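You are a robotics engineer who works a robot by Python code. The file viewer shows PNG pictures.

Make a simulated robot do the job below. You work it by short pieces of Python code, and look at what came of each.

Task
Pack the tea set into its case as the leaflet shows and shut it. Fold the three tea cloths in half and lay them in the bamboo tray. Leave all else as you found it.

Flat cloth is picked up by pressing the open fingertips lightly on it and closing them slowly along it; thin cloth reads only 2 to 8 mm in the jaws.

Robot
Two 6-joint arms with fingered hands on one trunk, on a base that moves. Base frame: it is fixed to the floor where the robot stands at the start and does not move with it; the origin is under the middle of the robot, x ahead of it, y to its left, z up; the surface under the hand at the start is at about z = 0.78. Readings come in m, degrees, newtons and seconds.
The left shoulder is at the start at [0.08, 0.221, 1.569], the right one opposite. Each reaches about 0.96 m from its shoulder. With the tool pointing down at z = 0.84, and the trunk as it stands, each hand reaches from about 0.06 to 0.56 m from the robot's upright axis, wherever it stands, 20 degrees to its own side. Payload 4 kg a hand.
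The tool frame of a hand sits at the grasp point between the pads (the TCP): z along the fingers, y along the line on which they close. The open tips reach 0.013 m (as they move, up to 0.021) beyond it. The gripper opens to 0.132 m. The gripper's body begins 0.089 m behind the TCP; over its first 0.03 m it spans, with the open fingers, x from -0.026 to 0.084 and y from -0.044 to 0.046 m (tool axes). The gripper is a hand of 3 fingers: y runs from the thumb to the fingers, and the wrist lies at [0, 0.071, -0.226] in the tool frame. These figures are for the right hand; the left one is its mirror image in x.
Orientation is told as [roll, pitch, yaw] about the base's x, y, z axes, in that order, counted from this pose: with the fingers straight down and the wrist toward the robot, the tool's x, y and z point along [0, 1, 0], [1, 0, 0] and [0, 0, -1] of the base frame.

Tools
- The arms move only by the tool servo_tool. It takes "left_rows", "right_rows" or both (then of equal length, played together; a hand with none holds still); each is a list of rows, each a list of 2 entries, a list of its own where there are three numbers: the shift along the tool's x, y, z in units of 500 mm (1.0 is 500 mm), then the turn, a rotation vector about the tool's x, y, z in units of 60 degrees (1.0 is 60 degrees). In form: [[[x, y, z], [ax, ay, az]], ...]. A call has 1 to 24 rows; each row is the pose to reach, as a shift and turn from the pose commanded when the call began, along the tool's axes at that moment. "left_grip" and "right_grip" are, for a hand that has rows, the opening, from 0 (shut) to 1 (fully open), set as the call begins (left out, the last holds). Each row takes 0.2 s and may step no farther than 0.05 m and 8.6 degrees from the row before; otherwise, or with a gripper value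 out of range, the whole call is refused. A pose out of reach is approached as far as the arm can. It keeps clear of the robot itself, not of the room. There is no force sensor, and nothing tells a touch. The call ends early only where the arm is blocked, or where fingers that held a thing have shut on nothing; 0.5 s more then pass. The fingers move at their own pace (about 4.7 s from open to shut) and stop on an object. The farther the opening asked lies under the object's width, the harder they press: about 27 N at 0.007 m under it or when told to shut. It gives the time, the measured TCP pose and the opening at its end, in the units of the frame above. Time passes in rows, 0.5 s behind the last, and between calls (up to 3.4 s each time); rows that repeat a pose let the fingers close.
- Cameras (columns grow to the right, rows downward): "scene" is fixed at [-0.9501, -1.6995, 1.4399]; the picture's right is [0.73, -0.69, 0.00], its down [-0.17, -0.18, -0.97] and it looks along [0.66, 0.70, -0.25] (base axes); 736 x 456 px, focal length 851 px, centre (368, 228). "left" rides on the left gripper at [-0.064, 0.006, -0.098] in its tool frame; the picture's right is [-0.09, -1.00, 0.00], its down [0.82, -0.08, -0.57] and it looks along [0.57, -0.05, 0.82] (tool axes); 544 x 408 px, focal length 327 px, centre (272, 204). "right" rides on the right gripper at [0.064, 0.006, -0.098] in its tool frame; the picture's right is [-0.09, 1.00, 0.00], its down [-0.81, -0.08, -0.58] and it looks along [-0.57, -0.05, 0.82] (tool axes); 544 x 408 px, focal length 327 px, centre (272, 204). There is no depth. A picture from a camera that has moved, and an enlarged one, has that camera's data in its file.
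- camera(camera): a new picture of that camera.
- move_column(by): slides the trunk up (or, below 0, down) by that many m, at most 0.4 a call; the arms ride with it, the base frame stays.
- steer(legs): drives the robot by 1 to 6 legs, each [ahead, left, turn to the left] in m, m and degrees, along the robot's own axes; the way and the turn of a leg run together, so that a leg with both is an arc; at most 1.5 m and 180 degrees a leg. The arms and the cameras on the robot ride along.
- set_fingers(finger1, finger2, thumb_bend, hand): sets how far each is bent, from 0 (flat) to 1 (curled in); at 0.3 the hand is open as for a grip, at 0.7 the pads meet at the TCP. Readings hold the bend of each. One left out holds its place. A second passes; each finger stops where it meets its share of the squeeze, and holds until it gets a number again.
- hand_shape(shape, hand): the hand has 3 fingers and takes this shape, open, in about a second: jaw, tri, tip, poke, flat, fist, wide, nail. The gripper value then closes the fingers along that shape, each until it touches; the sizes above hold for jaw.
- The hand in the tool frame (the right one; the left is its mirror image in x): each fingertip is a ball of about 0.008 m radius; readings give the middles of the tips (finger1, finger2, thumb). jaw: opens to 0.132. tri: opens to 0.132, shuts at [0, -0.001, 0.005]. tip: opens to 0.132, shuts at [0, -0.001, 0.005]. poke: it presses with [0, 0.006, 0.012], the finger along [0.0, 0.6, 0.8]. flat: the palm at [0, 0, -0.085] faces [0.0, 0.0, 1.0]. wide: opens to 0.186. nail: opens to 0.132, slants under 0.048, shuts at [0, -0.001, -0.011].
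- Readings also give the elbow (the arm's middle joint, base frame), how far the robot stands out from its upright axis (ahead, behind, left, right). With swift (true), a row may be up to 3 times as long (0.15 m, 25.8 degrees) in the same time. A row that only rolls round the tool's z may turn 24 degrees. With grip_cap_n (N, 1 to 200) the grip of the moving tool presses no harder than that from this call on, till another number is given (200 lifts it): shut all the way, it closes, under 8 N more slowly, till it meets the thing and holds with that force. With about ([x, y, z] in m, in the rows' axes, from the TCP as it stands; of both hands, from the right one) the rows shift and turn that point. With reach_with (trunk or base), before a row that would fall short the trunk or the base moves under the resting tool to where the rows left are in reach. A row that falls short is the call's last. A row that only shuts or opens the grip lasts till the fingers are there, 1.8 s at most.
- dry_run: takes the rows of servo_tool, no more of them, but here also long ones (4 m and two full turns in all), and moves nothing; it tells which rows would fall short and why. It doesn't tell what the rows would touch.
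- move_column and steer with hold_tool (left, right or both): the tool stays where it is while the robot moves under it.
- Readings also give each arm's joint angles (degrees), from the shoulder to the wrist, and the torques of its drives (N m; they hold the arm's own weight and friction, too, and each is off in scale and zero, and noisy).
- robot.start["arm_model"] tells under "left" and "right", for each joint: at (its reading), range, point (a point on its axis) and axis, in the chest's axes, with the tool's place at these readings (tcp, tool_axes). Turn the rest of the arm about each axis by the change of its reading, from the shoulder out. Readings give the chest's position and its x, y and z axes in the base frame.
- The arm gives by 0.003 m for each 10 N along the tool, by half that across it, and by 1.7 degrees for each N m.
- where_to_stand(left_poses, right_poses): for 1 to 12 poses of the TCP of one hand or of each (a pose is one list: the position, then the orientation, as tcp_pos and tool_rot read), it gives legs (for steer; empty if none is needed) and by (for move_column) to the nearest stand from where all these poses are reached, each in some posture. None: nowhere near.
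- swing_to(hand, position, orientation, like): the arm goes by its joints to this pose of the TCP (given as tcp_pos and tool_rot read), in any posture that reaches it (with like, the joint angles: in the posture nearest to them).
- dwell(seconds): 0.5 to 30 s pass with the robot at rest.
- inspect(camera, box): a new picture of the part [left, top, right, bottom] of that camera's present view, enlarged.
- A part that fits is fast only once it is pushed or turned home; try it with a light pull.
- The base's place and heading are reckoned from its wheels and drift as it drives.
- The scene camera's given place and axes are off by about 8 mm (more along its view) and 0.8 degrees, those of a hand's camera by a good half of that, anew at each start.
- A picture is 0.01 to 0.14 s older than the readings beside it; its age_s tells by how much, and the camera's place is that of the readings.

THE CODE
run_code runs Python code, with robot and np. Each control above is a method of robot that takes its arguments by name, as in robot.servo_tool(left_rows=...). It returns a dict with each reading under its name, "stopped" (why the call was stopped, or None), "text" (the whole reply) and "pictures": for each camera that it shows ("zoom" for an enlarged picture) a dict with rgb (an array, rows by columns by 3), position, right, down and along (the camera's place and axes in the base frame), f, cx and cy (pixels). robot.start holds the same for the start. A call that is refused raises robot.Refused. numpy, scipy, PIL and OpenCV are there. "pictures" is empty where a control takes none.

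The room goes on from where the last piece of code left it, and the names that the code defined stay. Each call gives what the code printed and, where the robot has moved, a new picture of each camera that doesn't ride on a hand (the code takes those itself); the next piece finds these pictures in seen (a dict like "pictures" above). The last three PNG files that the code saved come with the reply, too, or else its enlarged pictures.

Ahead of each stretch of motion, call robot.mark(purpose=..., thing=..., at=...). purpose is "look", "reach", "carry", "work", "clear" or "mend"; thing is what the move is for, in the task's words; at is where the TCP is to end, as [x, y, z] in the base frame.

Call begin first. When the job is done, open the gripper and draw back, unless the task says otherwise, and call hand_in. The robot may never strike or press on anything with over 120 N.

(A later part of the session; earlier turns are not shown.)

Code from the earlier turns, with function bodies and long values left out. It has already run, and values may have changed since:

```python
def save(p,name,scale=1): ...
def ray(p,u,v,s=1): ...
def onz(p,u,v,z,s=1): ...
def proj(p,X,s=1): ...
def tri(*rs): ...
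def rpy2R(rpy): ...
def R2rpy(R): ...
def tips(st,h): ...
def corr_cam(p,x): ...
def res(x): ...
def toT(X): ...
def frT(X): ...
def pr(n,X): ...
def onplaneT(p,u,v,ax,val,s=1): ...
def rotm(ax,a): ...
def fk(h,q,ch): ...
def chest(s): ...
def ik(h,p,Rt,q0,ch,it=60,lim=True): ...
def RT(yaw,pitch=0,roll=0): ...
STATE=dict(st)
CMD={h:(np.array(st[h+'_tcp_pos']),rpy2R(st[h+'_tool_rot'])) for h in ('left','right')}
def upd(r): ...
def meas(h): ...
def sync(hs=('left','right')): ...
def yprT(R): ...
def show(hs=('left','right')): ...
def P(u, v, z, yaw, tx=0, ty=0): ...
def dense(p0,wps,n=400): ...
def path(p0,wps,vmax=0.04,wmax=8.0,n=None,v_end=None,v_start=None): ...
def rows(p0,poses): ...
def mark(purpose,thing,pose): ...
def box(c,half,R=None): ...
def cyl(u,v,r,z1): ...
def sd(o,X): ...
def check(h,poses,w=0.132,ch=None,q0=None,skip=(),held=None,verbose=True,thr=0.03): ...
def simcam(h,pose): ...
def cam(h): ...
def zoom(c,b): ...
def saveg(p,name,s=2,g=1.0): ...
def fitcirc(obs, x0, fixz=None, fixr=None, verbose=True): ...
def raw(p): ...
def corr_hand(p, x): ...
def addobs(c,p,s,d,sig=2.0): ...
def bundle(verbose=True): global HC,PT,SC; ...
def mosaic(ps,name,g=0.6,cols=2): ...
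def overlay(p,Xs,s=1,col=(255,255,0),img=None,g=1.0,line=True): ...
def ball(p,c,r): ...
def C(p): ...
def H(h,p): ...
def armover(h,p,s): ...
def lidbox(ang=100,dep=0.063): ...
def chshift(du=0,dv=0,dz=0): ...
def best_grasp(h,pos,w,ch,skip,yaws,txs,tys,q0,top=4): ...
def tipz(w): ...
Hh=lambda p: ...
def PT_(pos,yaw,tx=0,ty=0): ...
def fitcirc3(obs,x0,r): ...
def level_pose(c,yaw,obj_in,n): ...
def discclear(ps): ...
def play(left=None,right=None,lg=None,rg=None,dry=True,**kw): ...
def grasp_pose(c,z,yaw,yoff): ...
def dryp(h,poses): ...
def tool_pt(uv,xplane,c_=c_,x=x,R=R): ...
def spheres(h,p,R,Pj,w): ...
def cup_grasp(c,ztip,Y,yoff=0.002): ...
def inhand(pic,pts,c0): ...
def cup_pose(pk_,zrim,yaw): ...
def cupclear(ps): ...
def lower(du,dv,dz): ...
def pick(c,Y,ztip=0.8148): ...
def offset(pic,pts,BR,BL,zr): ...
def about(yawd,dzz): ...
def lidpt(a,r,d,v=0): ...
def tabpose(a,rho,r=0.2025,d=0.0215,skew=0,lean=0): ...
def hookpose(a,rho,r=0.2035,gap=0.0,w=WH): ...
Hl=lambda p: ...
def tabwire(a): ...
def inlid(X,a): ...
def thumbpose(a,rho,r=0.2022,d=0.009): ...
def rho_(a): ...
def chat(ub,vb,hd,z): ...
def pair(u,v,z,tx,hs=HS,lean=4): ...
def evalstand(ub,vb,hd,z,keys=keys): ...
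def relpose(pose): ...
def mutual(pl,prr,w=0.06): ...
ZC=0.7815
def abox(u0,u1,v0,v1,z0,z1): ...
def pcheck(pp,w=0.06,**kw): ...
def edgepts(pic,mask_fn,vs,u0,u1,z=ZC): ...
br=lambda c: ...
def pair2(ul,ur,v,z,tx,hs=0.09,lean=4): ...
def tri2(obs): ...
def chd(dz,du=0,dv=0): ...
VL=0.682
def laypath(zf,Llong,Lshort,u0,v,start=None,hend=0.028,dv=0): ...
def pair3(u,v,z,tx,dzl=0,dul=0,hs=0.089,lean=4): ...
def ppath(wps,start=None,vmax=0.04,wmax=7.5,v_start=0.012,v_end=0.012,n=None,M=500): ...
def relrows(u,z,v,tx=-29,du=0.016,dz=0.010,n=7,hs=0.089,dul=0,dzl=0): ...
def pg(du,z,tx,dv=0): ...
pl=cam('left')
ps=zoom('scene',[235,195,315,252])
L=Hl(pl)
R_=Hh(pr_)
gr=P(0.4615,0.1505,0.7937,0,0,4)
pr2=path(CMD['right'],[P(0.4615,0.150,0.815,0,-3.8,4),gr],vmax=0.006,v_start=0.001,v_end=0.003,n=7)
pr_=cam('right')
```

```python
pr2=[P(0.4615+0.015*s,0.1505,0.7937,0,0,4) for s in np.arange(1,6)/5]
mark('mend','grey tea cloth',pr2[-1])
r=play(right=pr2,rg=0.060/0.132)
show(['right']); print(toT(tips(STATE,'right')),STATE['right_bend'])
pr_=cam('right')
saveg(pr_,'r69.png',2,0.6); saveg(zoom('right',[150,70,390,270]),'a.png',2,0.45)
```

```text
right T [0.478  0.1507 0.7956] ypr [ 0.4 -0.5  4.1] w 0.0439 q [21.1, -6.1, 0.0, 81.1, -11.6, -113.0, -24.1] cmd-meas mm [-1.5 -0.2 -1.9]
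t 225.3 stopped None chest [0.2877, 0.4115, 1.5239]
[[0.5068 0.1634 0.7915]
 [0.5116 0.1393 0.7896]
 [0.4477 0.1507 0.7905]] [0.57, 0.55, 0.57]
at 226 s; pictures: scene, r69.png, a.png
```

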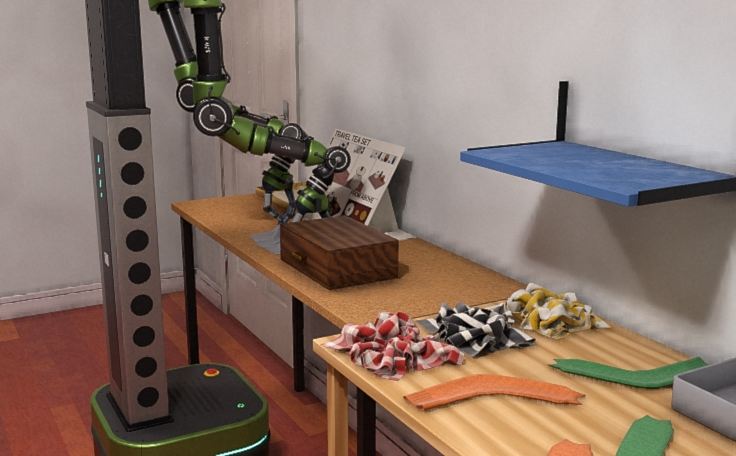

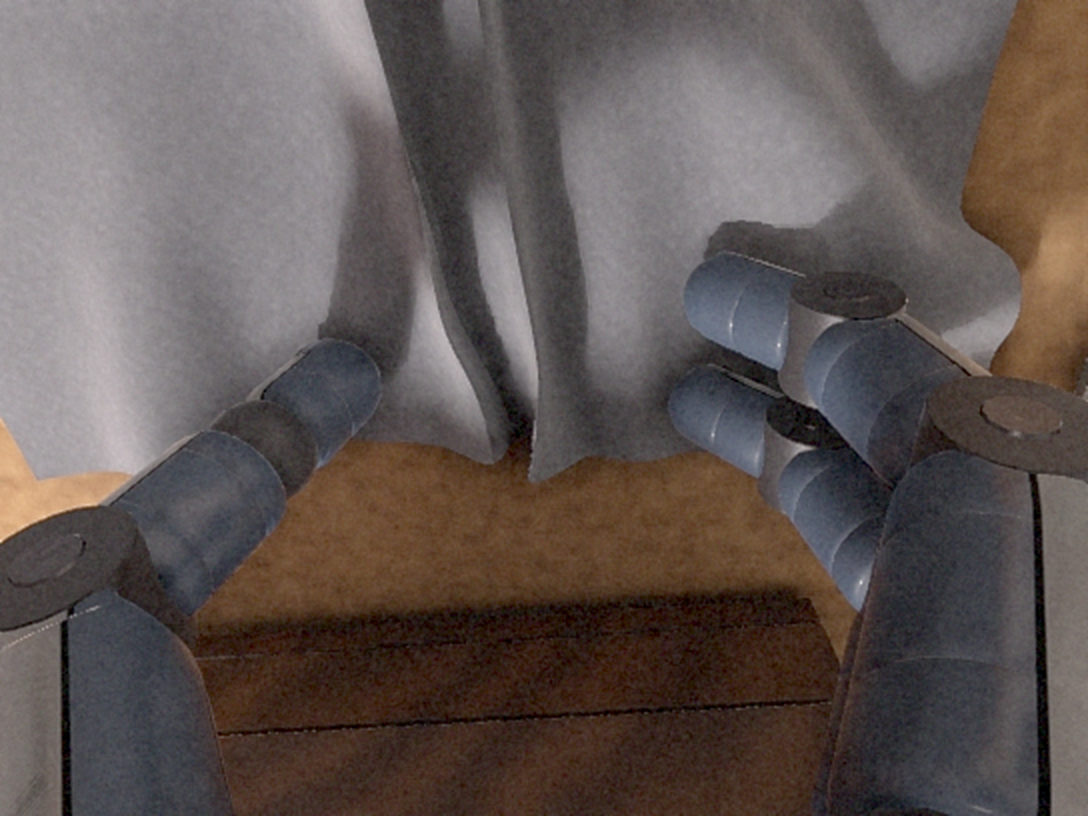

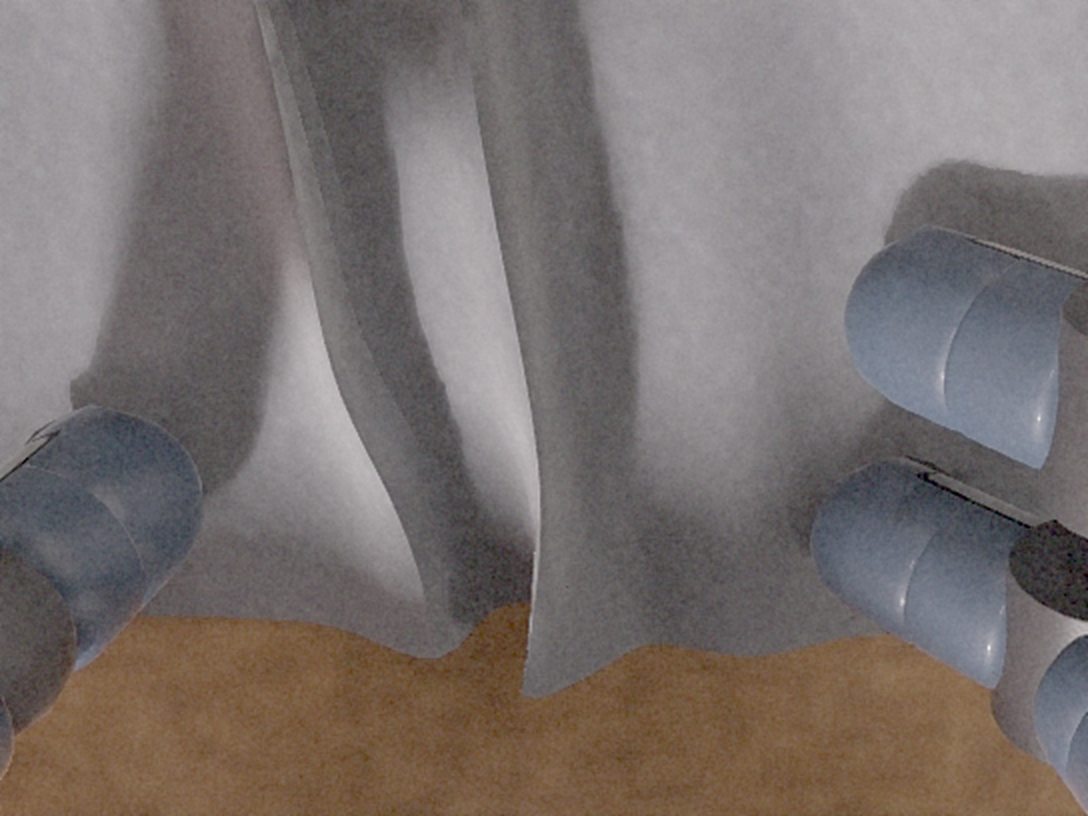

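```python
R_=Hh(pr_)
print('NR',toT(onz(R_,35,479,ZC,2)),'far',toT(onz(R_,1010,30,ZC,2)),toT(onz(R_,963,210,ZC,2)))
print('ridge1',toT(onz(R_,485,420,0.792,2)),toT(onz(R_,440,300,0.792,2)),'ridge2',toT(onz(R_,538,420,0.793,2)),toT(onz(R_,528,300,0.793,2)))
zz=[0.799,0.802,0.803,0.803,0.802,0.7995,0.7965,0.7940]; uu=[0.4762,0.4745,0.472,0.4695,0.4675,0.466,0.4655,0.4655]
pr2=[P(u,0.1505,z,0,0,4) for u,z in zip(uu,zz)]
mark('mend','grey tea cloth',pr2[-1])
r=play(right=pr2,rg=0.034/0.132)
show(['right']); print(toT(tips(STATE,'right')),STATE['right_bend'])
pr_=cam('right')
saveg(pr_,'r70.png',2,0.6)
```

```text
NR [0.3606 0.1294 0.7815] far [0.5574 0.2005 0.7815] [0.5568 0.1721 0.7815]
ridge1 [0.4659 0.1419 0.792 ] [0.4613 0.1675 0.792 ] ridge2 [0.4763 0.1416 0.793 ] [0.4769 0.1665 0.793 ]
right T [0.4658 0.1508 0.7959] ypr [ 0.3 -0.3  4.2] w 0.0346 q [21.9, -7.6, 0.0, 82.6, -12.1, -113.0, -24.8] cmd-meas mm [-0.3 -0.3 -1.9]
t 228.0 stopped None chest [0.2874, 0.4117, 1.5239]
[[0.4906 0.1627 0.7917]
 [0.49   0.1399 0.7901]
 [0.4405 0.1512 0.7921]] [0.6, 0.6, 0.59]
at 228 s; pictures: scene, r70.png
```

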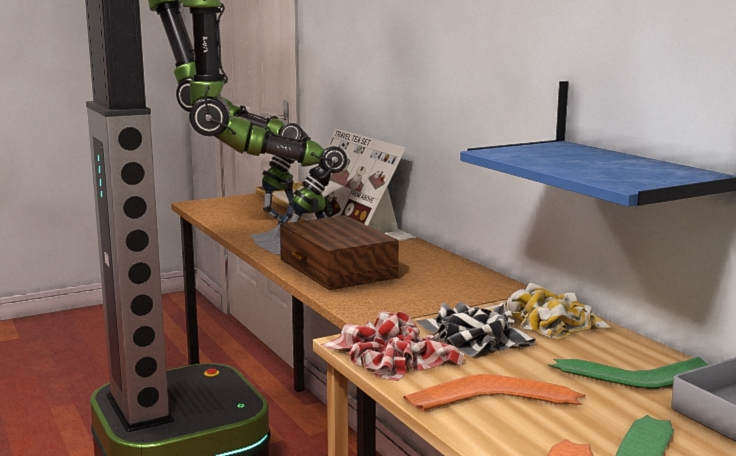

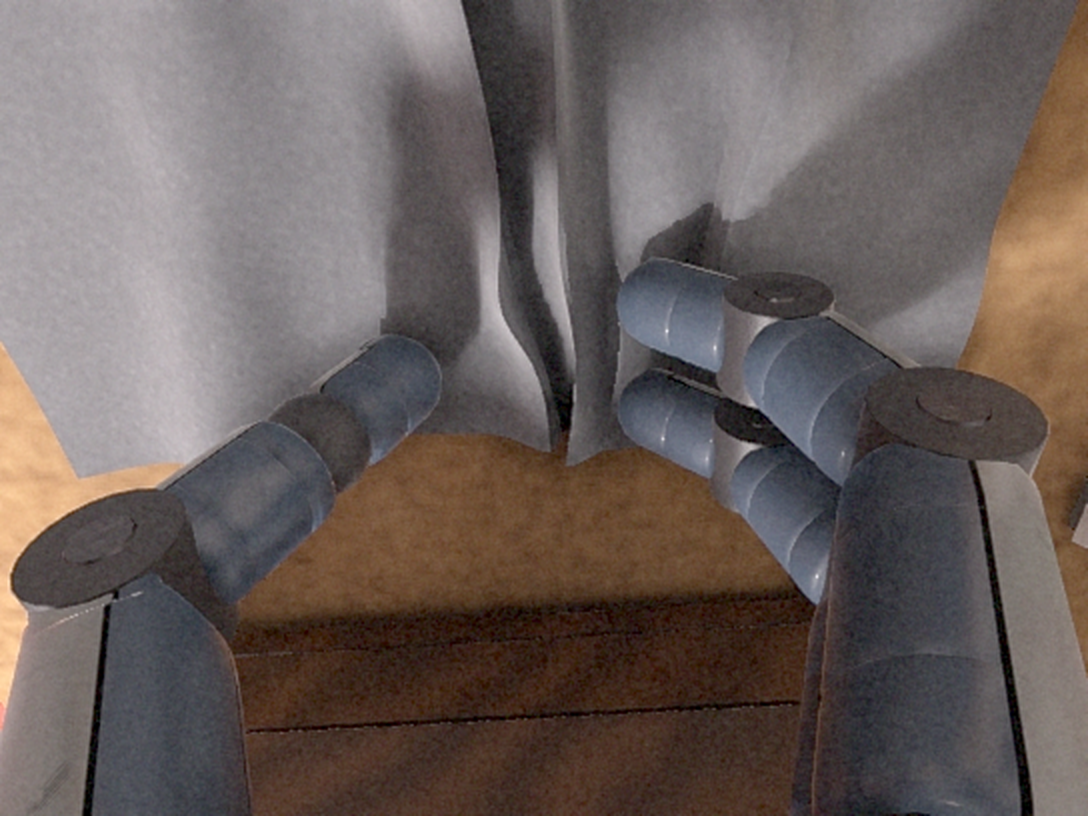

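```python
gr=CMD['right']
mark('mend','grey tea cloth',gr)
r=play(right=[gr]*2,rg=0,grip_cap_n=27,dry=False)
show(['right']); print(toT(tips(STATE,'right')),STATE['right_bend'])
pr_=cam('right'); R_=Hh(pr_)
saveg(pr_,'r71.png',2,0.6); saveg(zoom('right',[170,70,390,270]),'a.png',2,0.45)
```

```text
right T [0.4668 0.1508 0.7961] ypr [ 0.3 -0.4  4.3] w 0.0007 q [21.9, -7.6, 0.0, 82.7, -11.9, -113.0, -24.9] cmd-meas mm [-1.3 -0.3 -2.1]
t 230.4 stopped None chest [0.2878, 0.4115, 1.5239]
[[0.4765 0.1632 0.7916]
 [0.4806 0.139  0.7923]
 [0.4657 0.1511 0.795 ]] [0.69, 0.67, 0.7]
at 230 s; pictures: scene, r71.png, a.png
```

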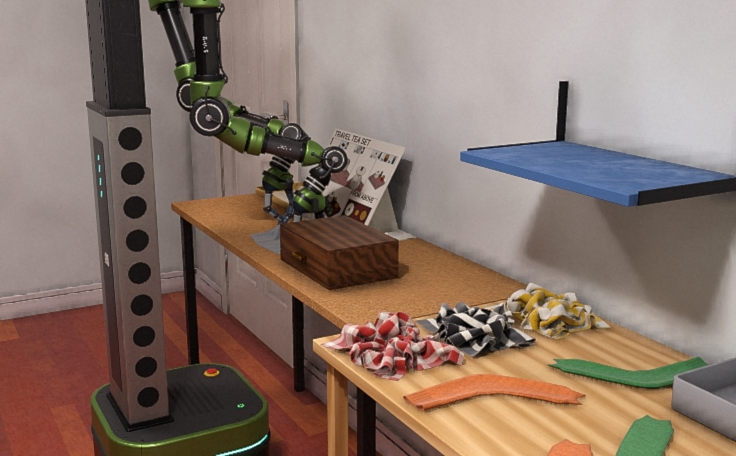

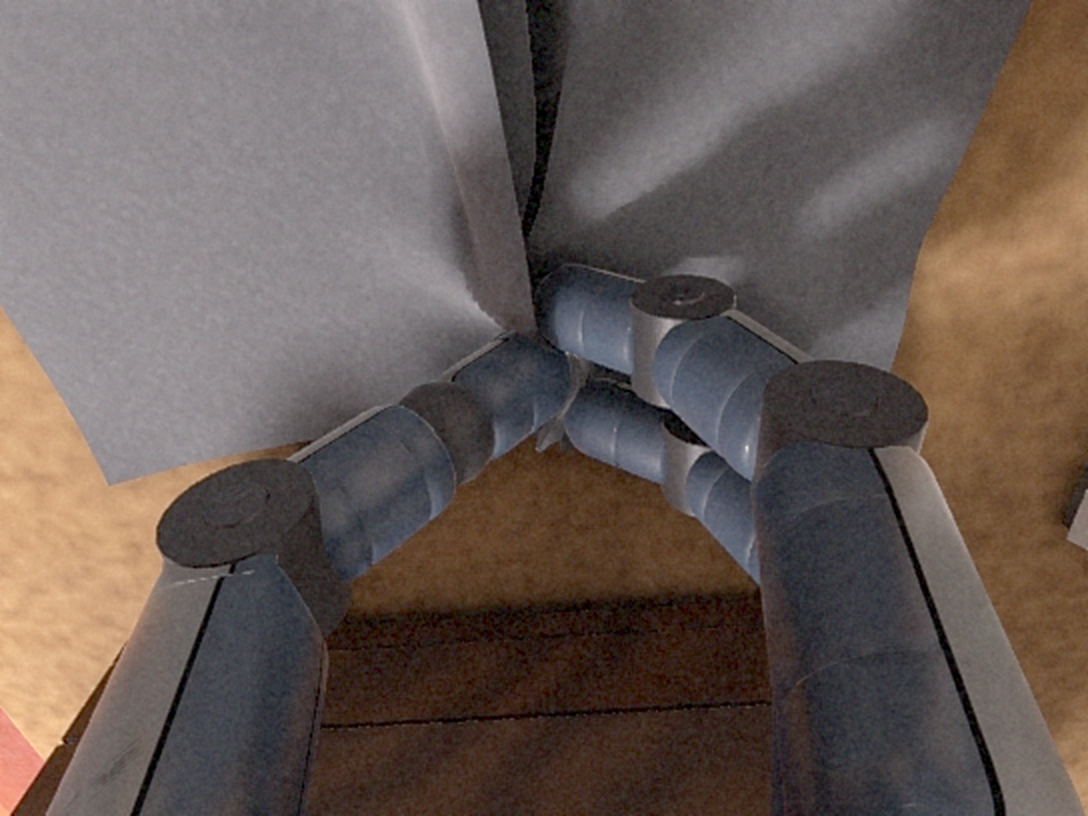

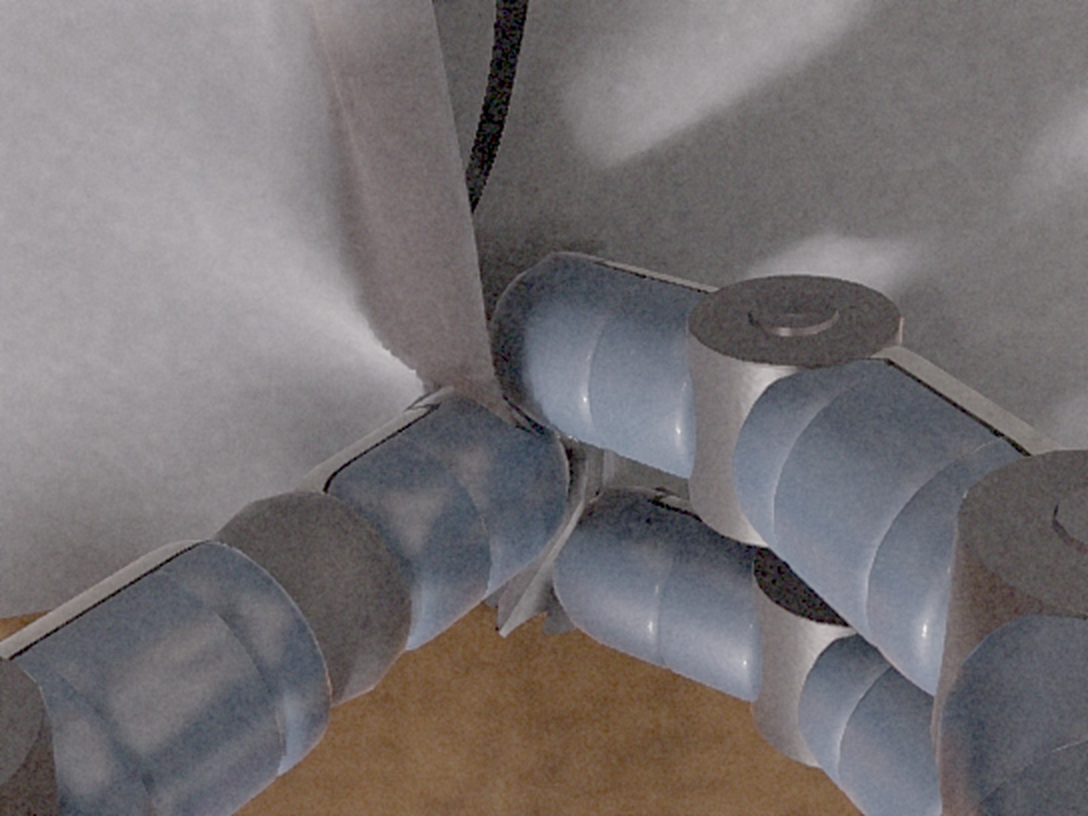

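```python
vc=0.2375; hsg=0.0875
pp=ppath([pair3(0.466,vc,0.828,-8,0.010,hs=hsg),pair3(0.467,vc,0.86,-16,0.004,hs=hsg),pair3(0.470,vc+0.004,0.90,-24,0.002,hs=hsg),pair3(0.478,vc+0.05,0.948,-31,0.002,hs=hsg),pair3(0.485,vc+0.12,0.955,-33,0.002,hs=hsg)],vmax=0.02,v_start=0.005,v_end=0.008)
pcheck(pp,0.005)
mark('carry','grey tea cloth',pair(0.69,VL,0.82,-29,hs=0.089)['left'])
try:
    r=play(left=pp['left'],right=pp['right'])
except RuntimeError as e: print(e)
show()
pl=cam('left'); pr_=cam('right'); ps=zoom('scene',[225,135,345,235])
saveg(pl,'l38.png',2,0.7); saveg(pr_,'r72.png',2,0.7); saveg(ps,'s72.png',1,0.8)
```

```text
left 14 rows, ik err 0.0 qmin [ -61.  -14.    0.   66.    8. -103.   50.] qmax [-53.  12.   0. 116.  29. -96.  62.] qend [ -53.  -14.    0.  116.    8. -103.   54.] 
   {}
right 14 rows, ik err 0.0002 qmin [  -1.  -33.    0.   85.  -12. -113.  -33.] qmax [  30.   -9.    0.  128.    4. -102.   -0.] qend [  -1.  -33.    0.  128.    4. -102.   -0.] 
   {'table': (0.0094, 'thumb', 0)}
arm to arm (0.015, 3, 'cam', 'cam')
dry run (chunk 0): right hand would fall short: row 7, 8, 9, 10, 11, 12, 13, 14 (row 7: the arm would meet the robot's body; short by 0.019 m and 2.0 degrees; another posture of the arm reaches the last pose; with reach_with the robot looks for a place from which the rows are in reach)
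left fingertips at the last pose, as now bent (base frame): [[0.584, 0.293, 0.954], [0.594, 0.316, 0.961], [0.579, 0.307, 0.956]]
right fingertips at the last pose, as now bent (base frame): [[0.552, 0.146, 0.957], [0.548, 0.122, 0.96], [0.538, 0.137, 0.954]]
left T [0.4662 0.3244 0.8216] ypr [ 0.1 -5.1 -3.8] w 0.0054 q [-52.9, 12.1, 0.0, 65.1, 29.4, -96.4, 50.1] cmd-meas mm [ 0.1 -0.1 -0.1]
right T [0.4668 0.1508 0.7961] ypr [ 0.3 -0.4  4.3] w 0.0007 q [21.9, -7.6, 0.0, 82.7, -11.9, -113.0, -24.9] cmd-meas mm [-1.3 -0.3 -2.1]
t 230.4 stopped None chest [0.2878, 0.4115, 1.5239]
at 230 s; pictures: scene, l38.png, r72.png, s72.png
```

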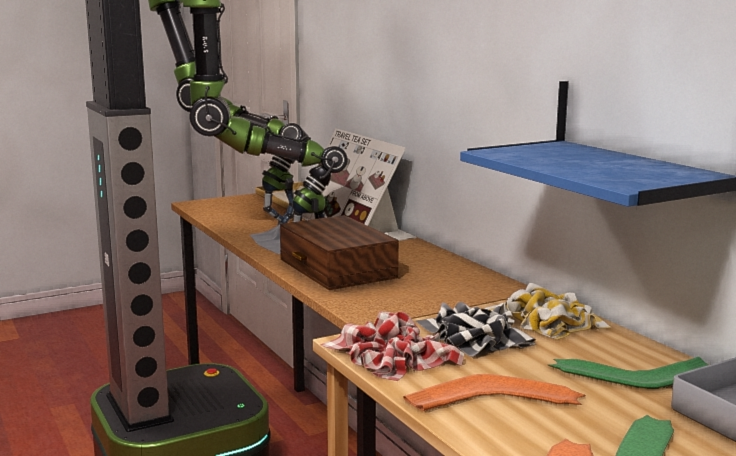

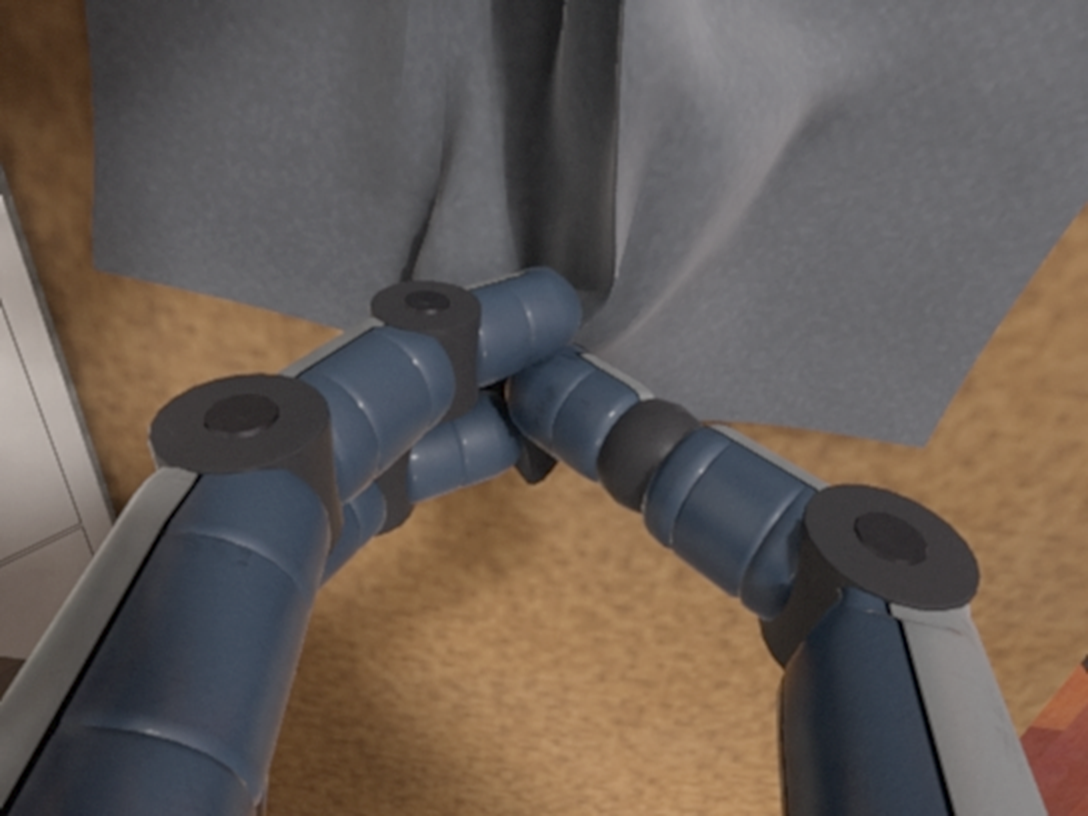

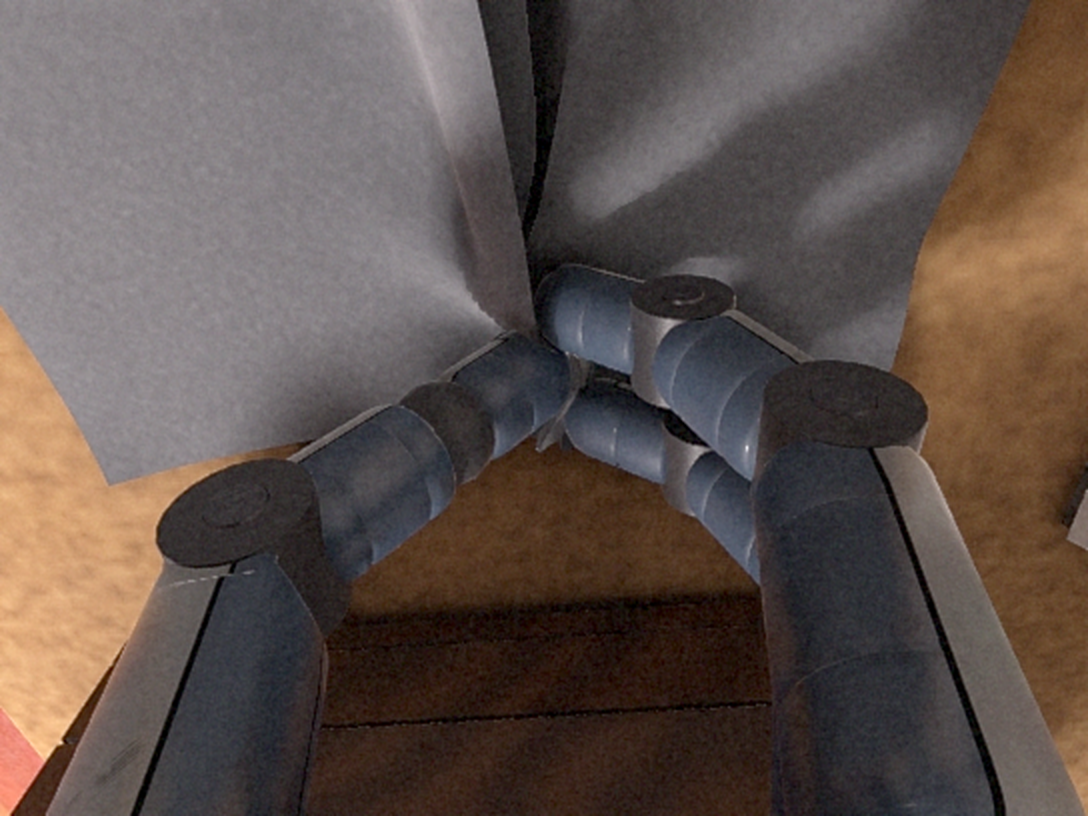

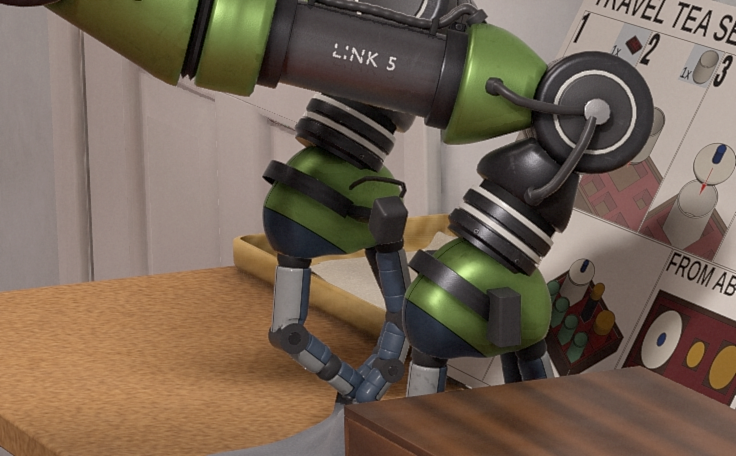

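```python
def dry2(pp,start=None):
    N=len(pp['left']); st=max(1,int(np.ceil(N/24))); idx=list(range(N-1,-1,-st))[::-1]
    return robot.dry_run(**{h+'_rows':rows(CMD[h],[pp[h][i] for i in idx]) for h in pp})['text'].split('\n')[0]
wl=[pair3(0.468,vc,0.828,-7,0.010,hs=hsg),pair3(0.481,vc,0.86,-14,0.004,hs=hsg),pair3(0.506,vc+0.004,0.90,-21,0.002,hs=hsg),pair3(0.538,vc+0.05,0.945,-27,0.002,hs=hsg),pair3(0.548,vc+0.20,0.955,-31,0.002,hs=hsg),pair3(0.548,0.63,0.955,-33,0.002,hs=hsg)]
pp=ppath(wl,vmax=0.028,v_start=0.005,v_end=0.008)
pcheck(pp,0.005,thr=0.06); print(dry2(pp))
```

```text
left 21 rows, ik err 0.0 qmin [ -55.  -22.    0.   66.    2. -108.  -10.] qmax [ 10.  12.   0. 122.  29. -97.  56.] qend [  10.  -22.    0.  122.    2. -108.  -10.] 
   {'table': (0.0309, 'thumb', 0)}
right 21 rows, ik err 0.0002 qmin [ -49.  -20.    0.   85.  -12. -114.  -28.] qmax [  25.   -3.    0.  120.    8. -104.   49.] qend [ -49.   -3.    0.  105.    8. -104.   49.] 
   {'table': (0.0101, 'thumb', 0), 'case': (0.0414, 'backbox', 0)}
arm to arm (0.015, 2, 'cam', 'cam')
every row is in reach
at 230 s; pictures: scene
```

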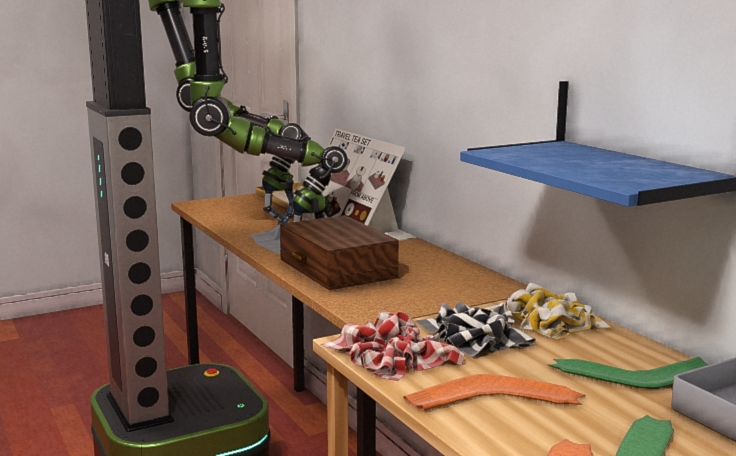

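```python
wl=[pair3(0.468,vc,0.828,-8,0.010,hs=hsg),pair3(0.481,vc,0.86,-15,0.004,hs=hsg),pair3(0.506,vc+0.004,0.90,-22,0.002,hs=hsg),pair3(0.522,vc+0.02,0.924,-25.5,0.002,hs=hsg)]
pp=ppath(wl,vmax=0.02,v_start=0.005,v_end=0.010)
pcheck(pp,0.005); print(dry2(pp))
mark('carry','grey tea cloth',pair(0.69,VL,0.82,-29,hs=0.089)['left'])
try:
    r=play(left=pp['left'],right=pp['right'])
except RuntimeError as e: print(e)
show()
pl=cam('left'); pr_=cam('right'); ps=zoom('scene',[245,150,355,240])
saveg(pl,'l38.png',2,0.7); saveg(pr_,'r72.png',2,0.7); saveg(ps,'s72.png',1,0.8)
```

```text
left 9 rows, ik err 0.0 qmin [ -56.    4.    0.   66.   14. -103.   50.] qmax [-53.  12.   0.  93.  29. -96.  56.] qend [ -54.    4.    0.   93.   14. -103.   55.] 
   {}
right 9 rows, ik err 0.0002 qmin [  22.  -19.    0.   85.  -12. -113.  -29.] qmax [  26.   -9.    0.  115.   -2. -111.  -24.] qend [  22.  -19.    0.  115.   -2. -111.  -24.] 
   {'table': (0.0091, 'thumb', 0)}
arm to arm (0.015, 3, 'cam', 'cam')
every row is in reach
left T [0.5209 0.3462 0.9261] ypr [  1.  -25.6  -4. ] w 0.0054 q [-54.3, 3.7, 0.0, 93.9, 14.0, -102.9, 55.9] cmd-meas mm [ 1.1 -1.2 -0.1]
right T [0.5214 0.1715 0.9244] ypr [ -0.9 -25.5   4.5] w 0.0007 q [21.8, -19.1, 0.0, 115.6, -2.2, -111.4, -24.2] cmd-meas mm [ 0.6 -1.5 -0.4]
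t 233.8 stopped None chest [0.2872, 0.4116, 1.5239]
at 234 s; pictures: scene, l38.png, r72.png, s72.png
```

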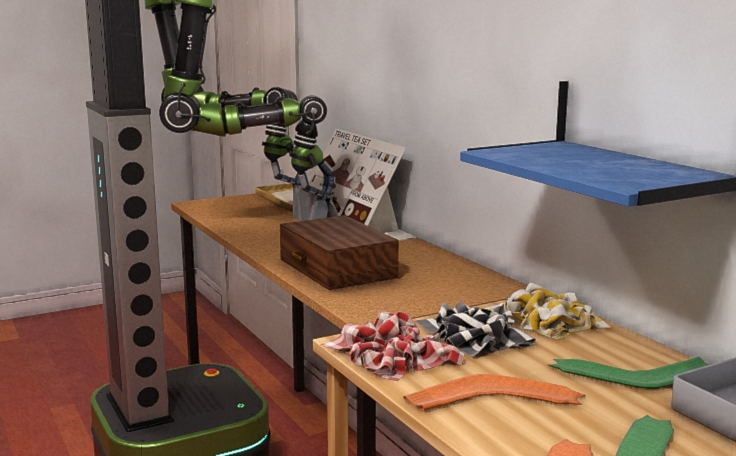

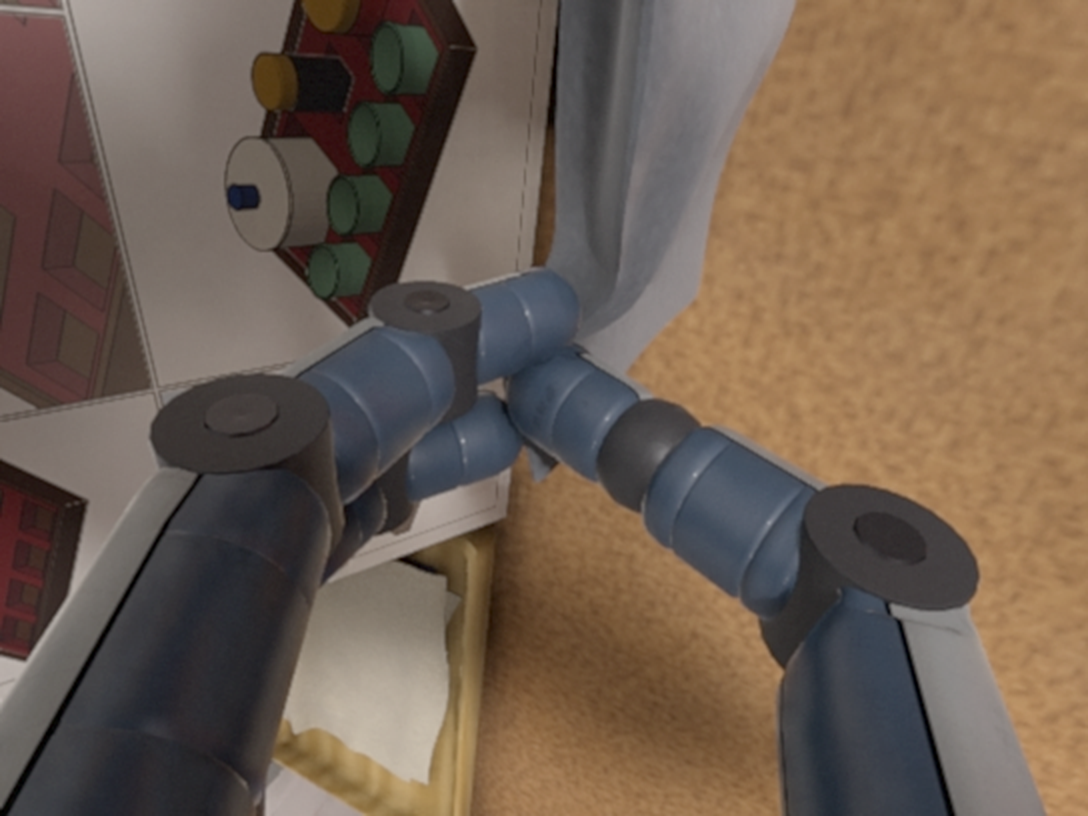

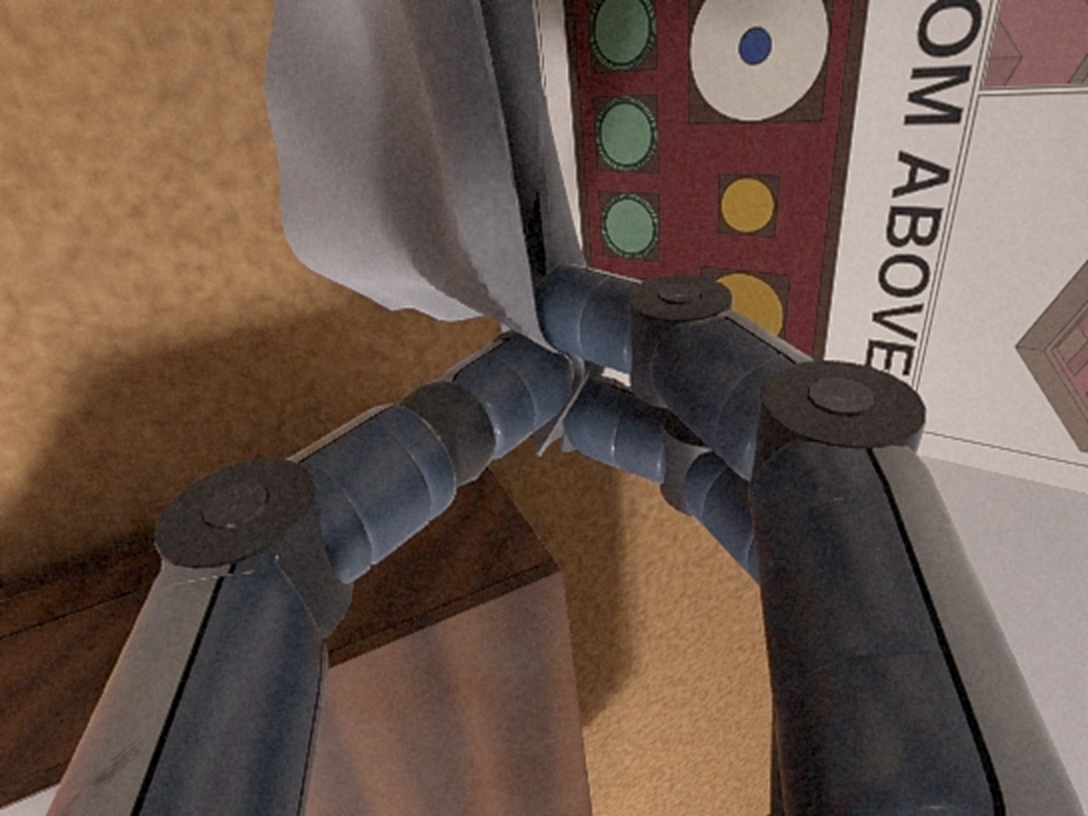

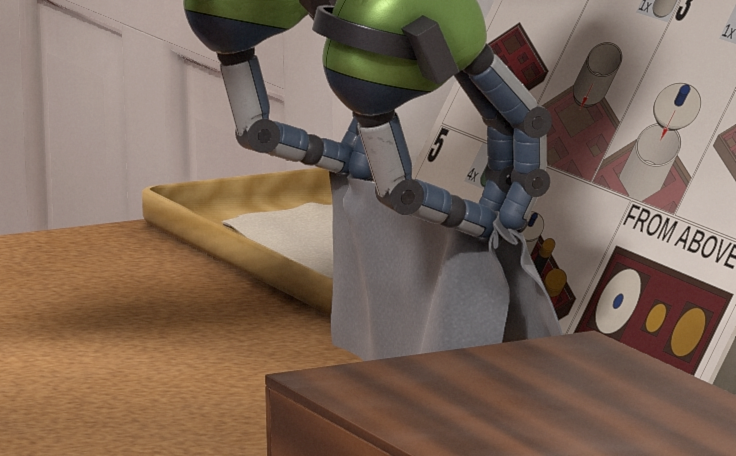

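```python
wl=[pair3(0.535,vc+0.075,0.946,-29,0.002,hs=hsg),pair3(0.540,vc+0.22,0.953,-32,0.002,hs=hsg),pair3(0.540,0.655,0.955,-34,0.002,hs=hsg)]
pp=ppath(wl,vmax=0.032,v_start=0.010,v_end=0.007)
pcheck(pp,0.005,thr=0.06); print(dry2(pp))
try:
    r=play(left=pp['left'],right=pp['right'])
except RuntimeError as e: print(e)
show()
pl=cam('left'); pr_=cam('right'); ps=zoom('scene',[225,135,325,215])
saveg(pl,'l39.png',2,0.7); saveg(pr_,'r73.png',2,0.7); saveg(ps,'s73.png',1,0.8)
```

```text
left 15 rows, ik err 0.0 qmin [ -53.  -24.    0.   96.    2. -107.  -17.] qmax [  16.    3.    0.  123.   14. -104.   54.] qend [  16.  -23.    0.  122.    2. -106.  -17.] 
   {}
right 15 rows, ik err 0.0002 qmin [ -53.  -22.    0.  103.   -1. -112.  -21.] qmax [  19.   -1.    0.  121.    8. -102.   53.] qend [ -53.   -1.    0.  103.    7. -102.   53.] 
   {}
arm to arm (0.014, 11, 'cam', 'cam')
every row is in reach
left T [0.5382 0.7412 0.957 ] ypr [  1.4 -34.   -4.6] w 0.005 q [16.4, -23.6, 0.0, 123.0, 1.9, -106.1, -17.1] cmd-meas mm [1.8 1.3 0. ]
right T [0.5395 0.5684 0.9561] ypr [ -1.5 -33.9   4.7] w 0.0007 q [-53.6, -1.1, 0.0, 103.2, 7.3, -102.5, 53.6] cmd-meas mm [ 0.5 -0.9 -1.1]
t 238.1 stopped None chest [0.2875, 0.4136, 1.5239]
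at 238 s; pictures: scene, l39.png, r73.png, s73.png
```

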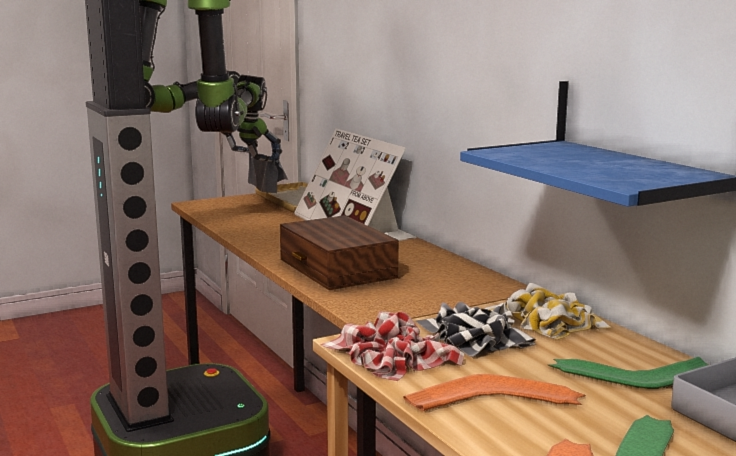

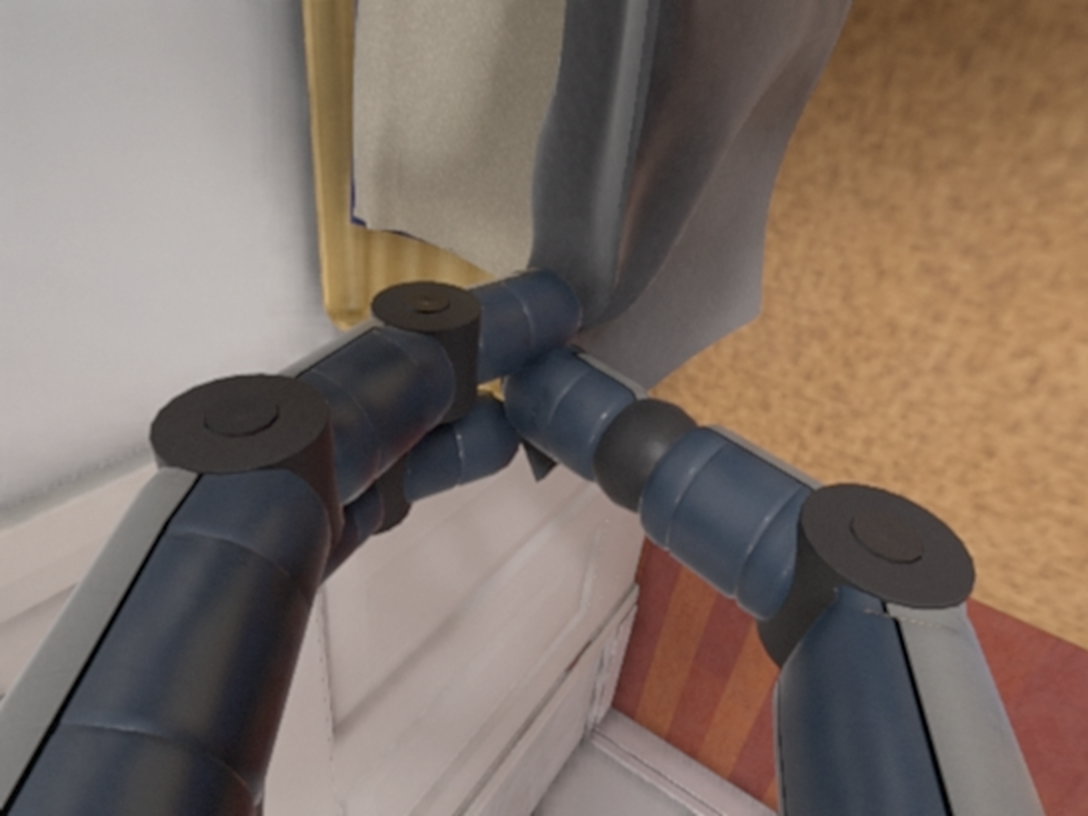

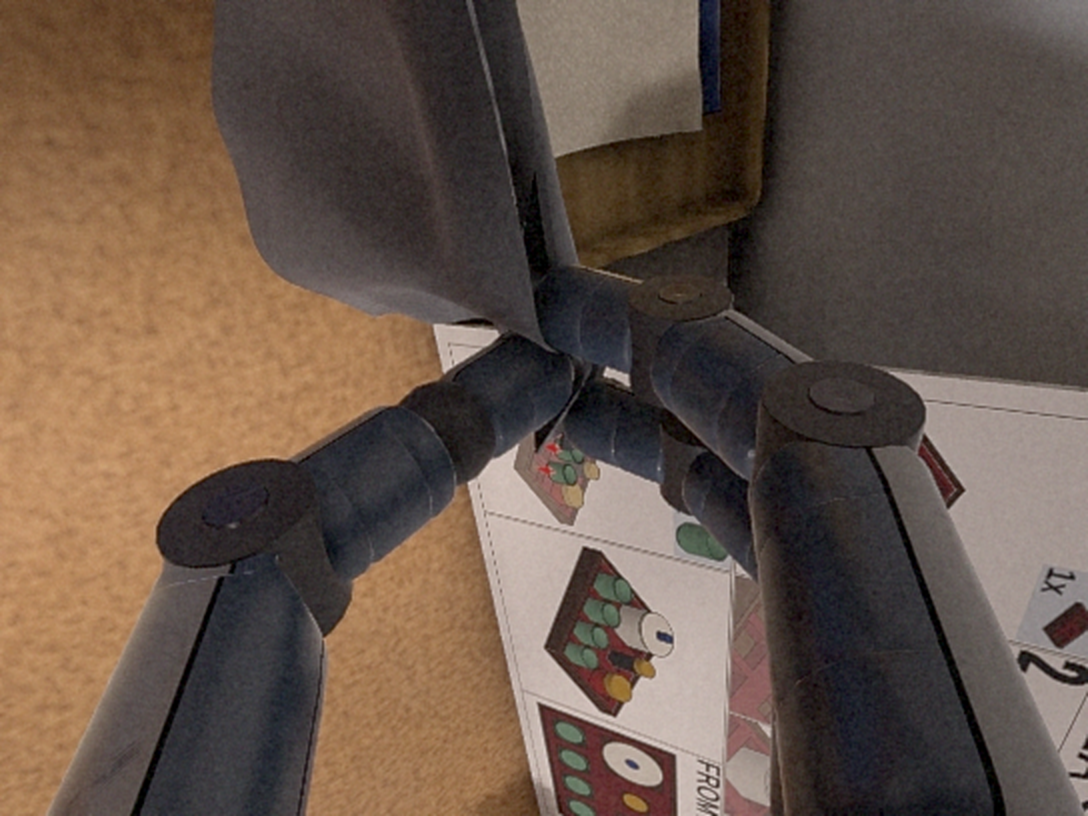

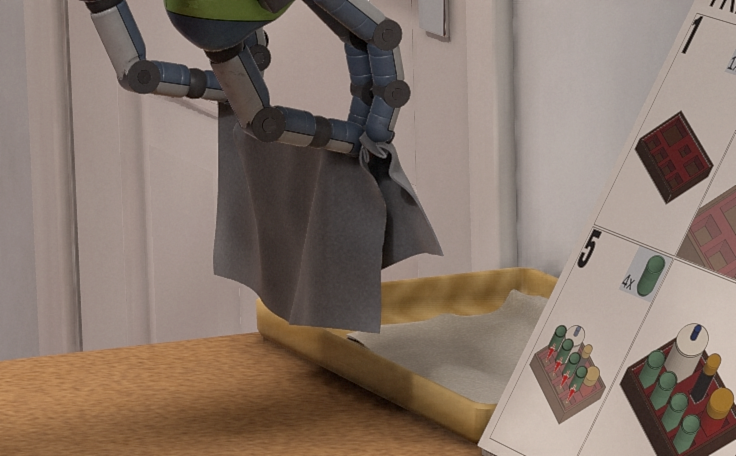

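```python
L=Hl(pl); R_=Hh(pr_)
print('NL',tri2([(L,759,316,2),(ps,214,275,1)]))
print('NR',tri2([(R_,375,315,2),(ps,380,333,1)]))
for v in (0.54,0.55,0.56,0.57):
    o,d=ray(ps,443,256,1); oT,dT=toT(o),toT(d); print('FR at v',v,oT+dT*(v-oT[1])/dT[1])
a=zoom('scene',[262,152,292,176]); saveg(a,'a.png',1,0.6); b=zoom('scene',[248,145,292,197]); saveg(b,'b.png',1,0.6); saveg(zoom('right',[160,40,340,240]),'c.png',2,0.45)
```

```text
NL (array([0.5296, 0.7582, 0.8404]), [0.0001, 0.0001])
NR (array([0.5462, 0.548 , 0.8452]), [0.0001, 0.0001])
FR at v 0.54 [0.5818 0.54   0.8869]
FR at v 0.55 [0.5862 0.55   0.8846]
FR at v 0.56 [0.5906 0.56   0.8824]
FR at v 0.57 [0.5949 0.57   0.8801]
at 238 s; pictures: a.png, b.png, c.png
```

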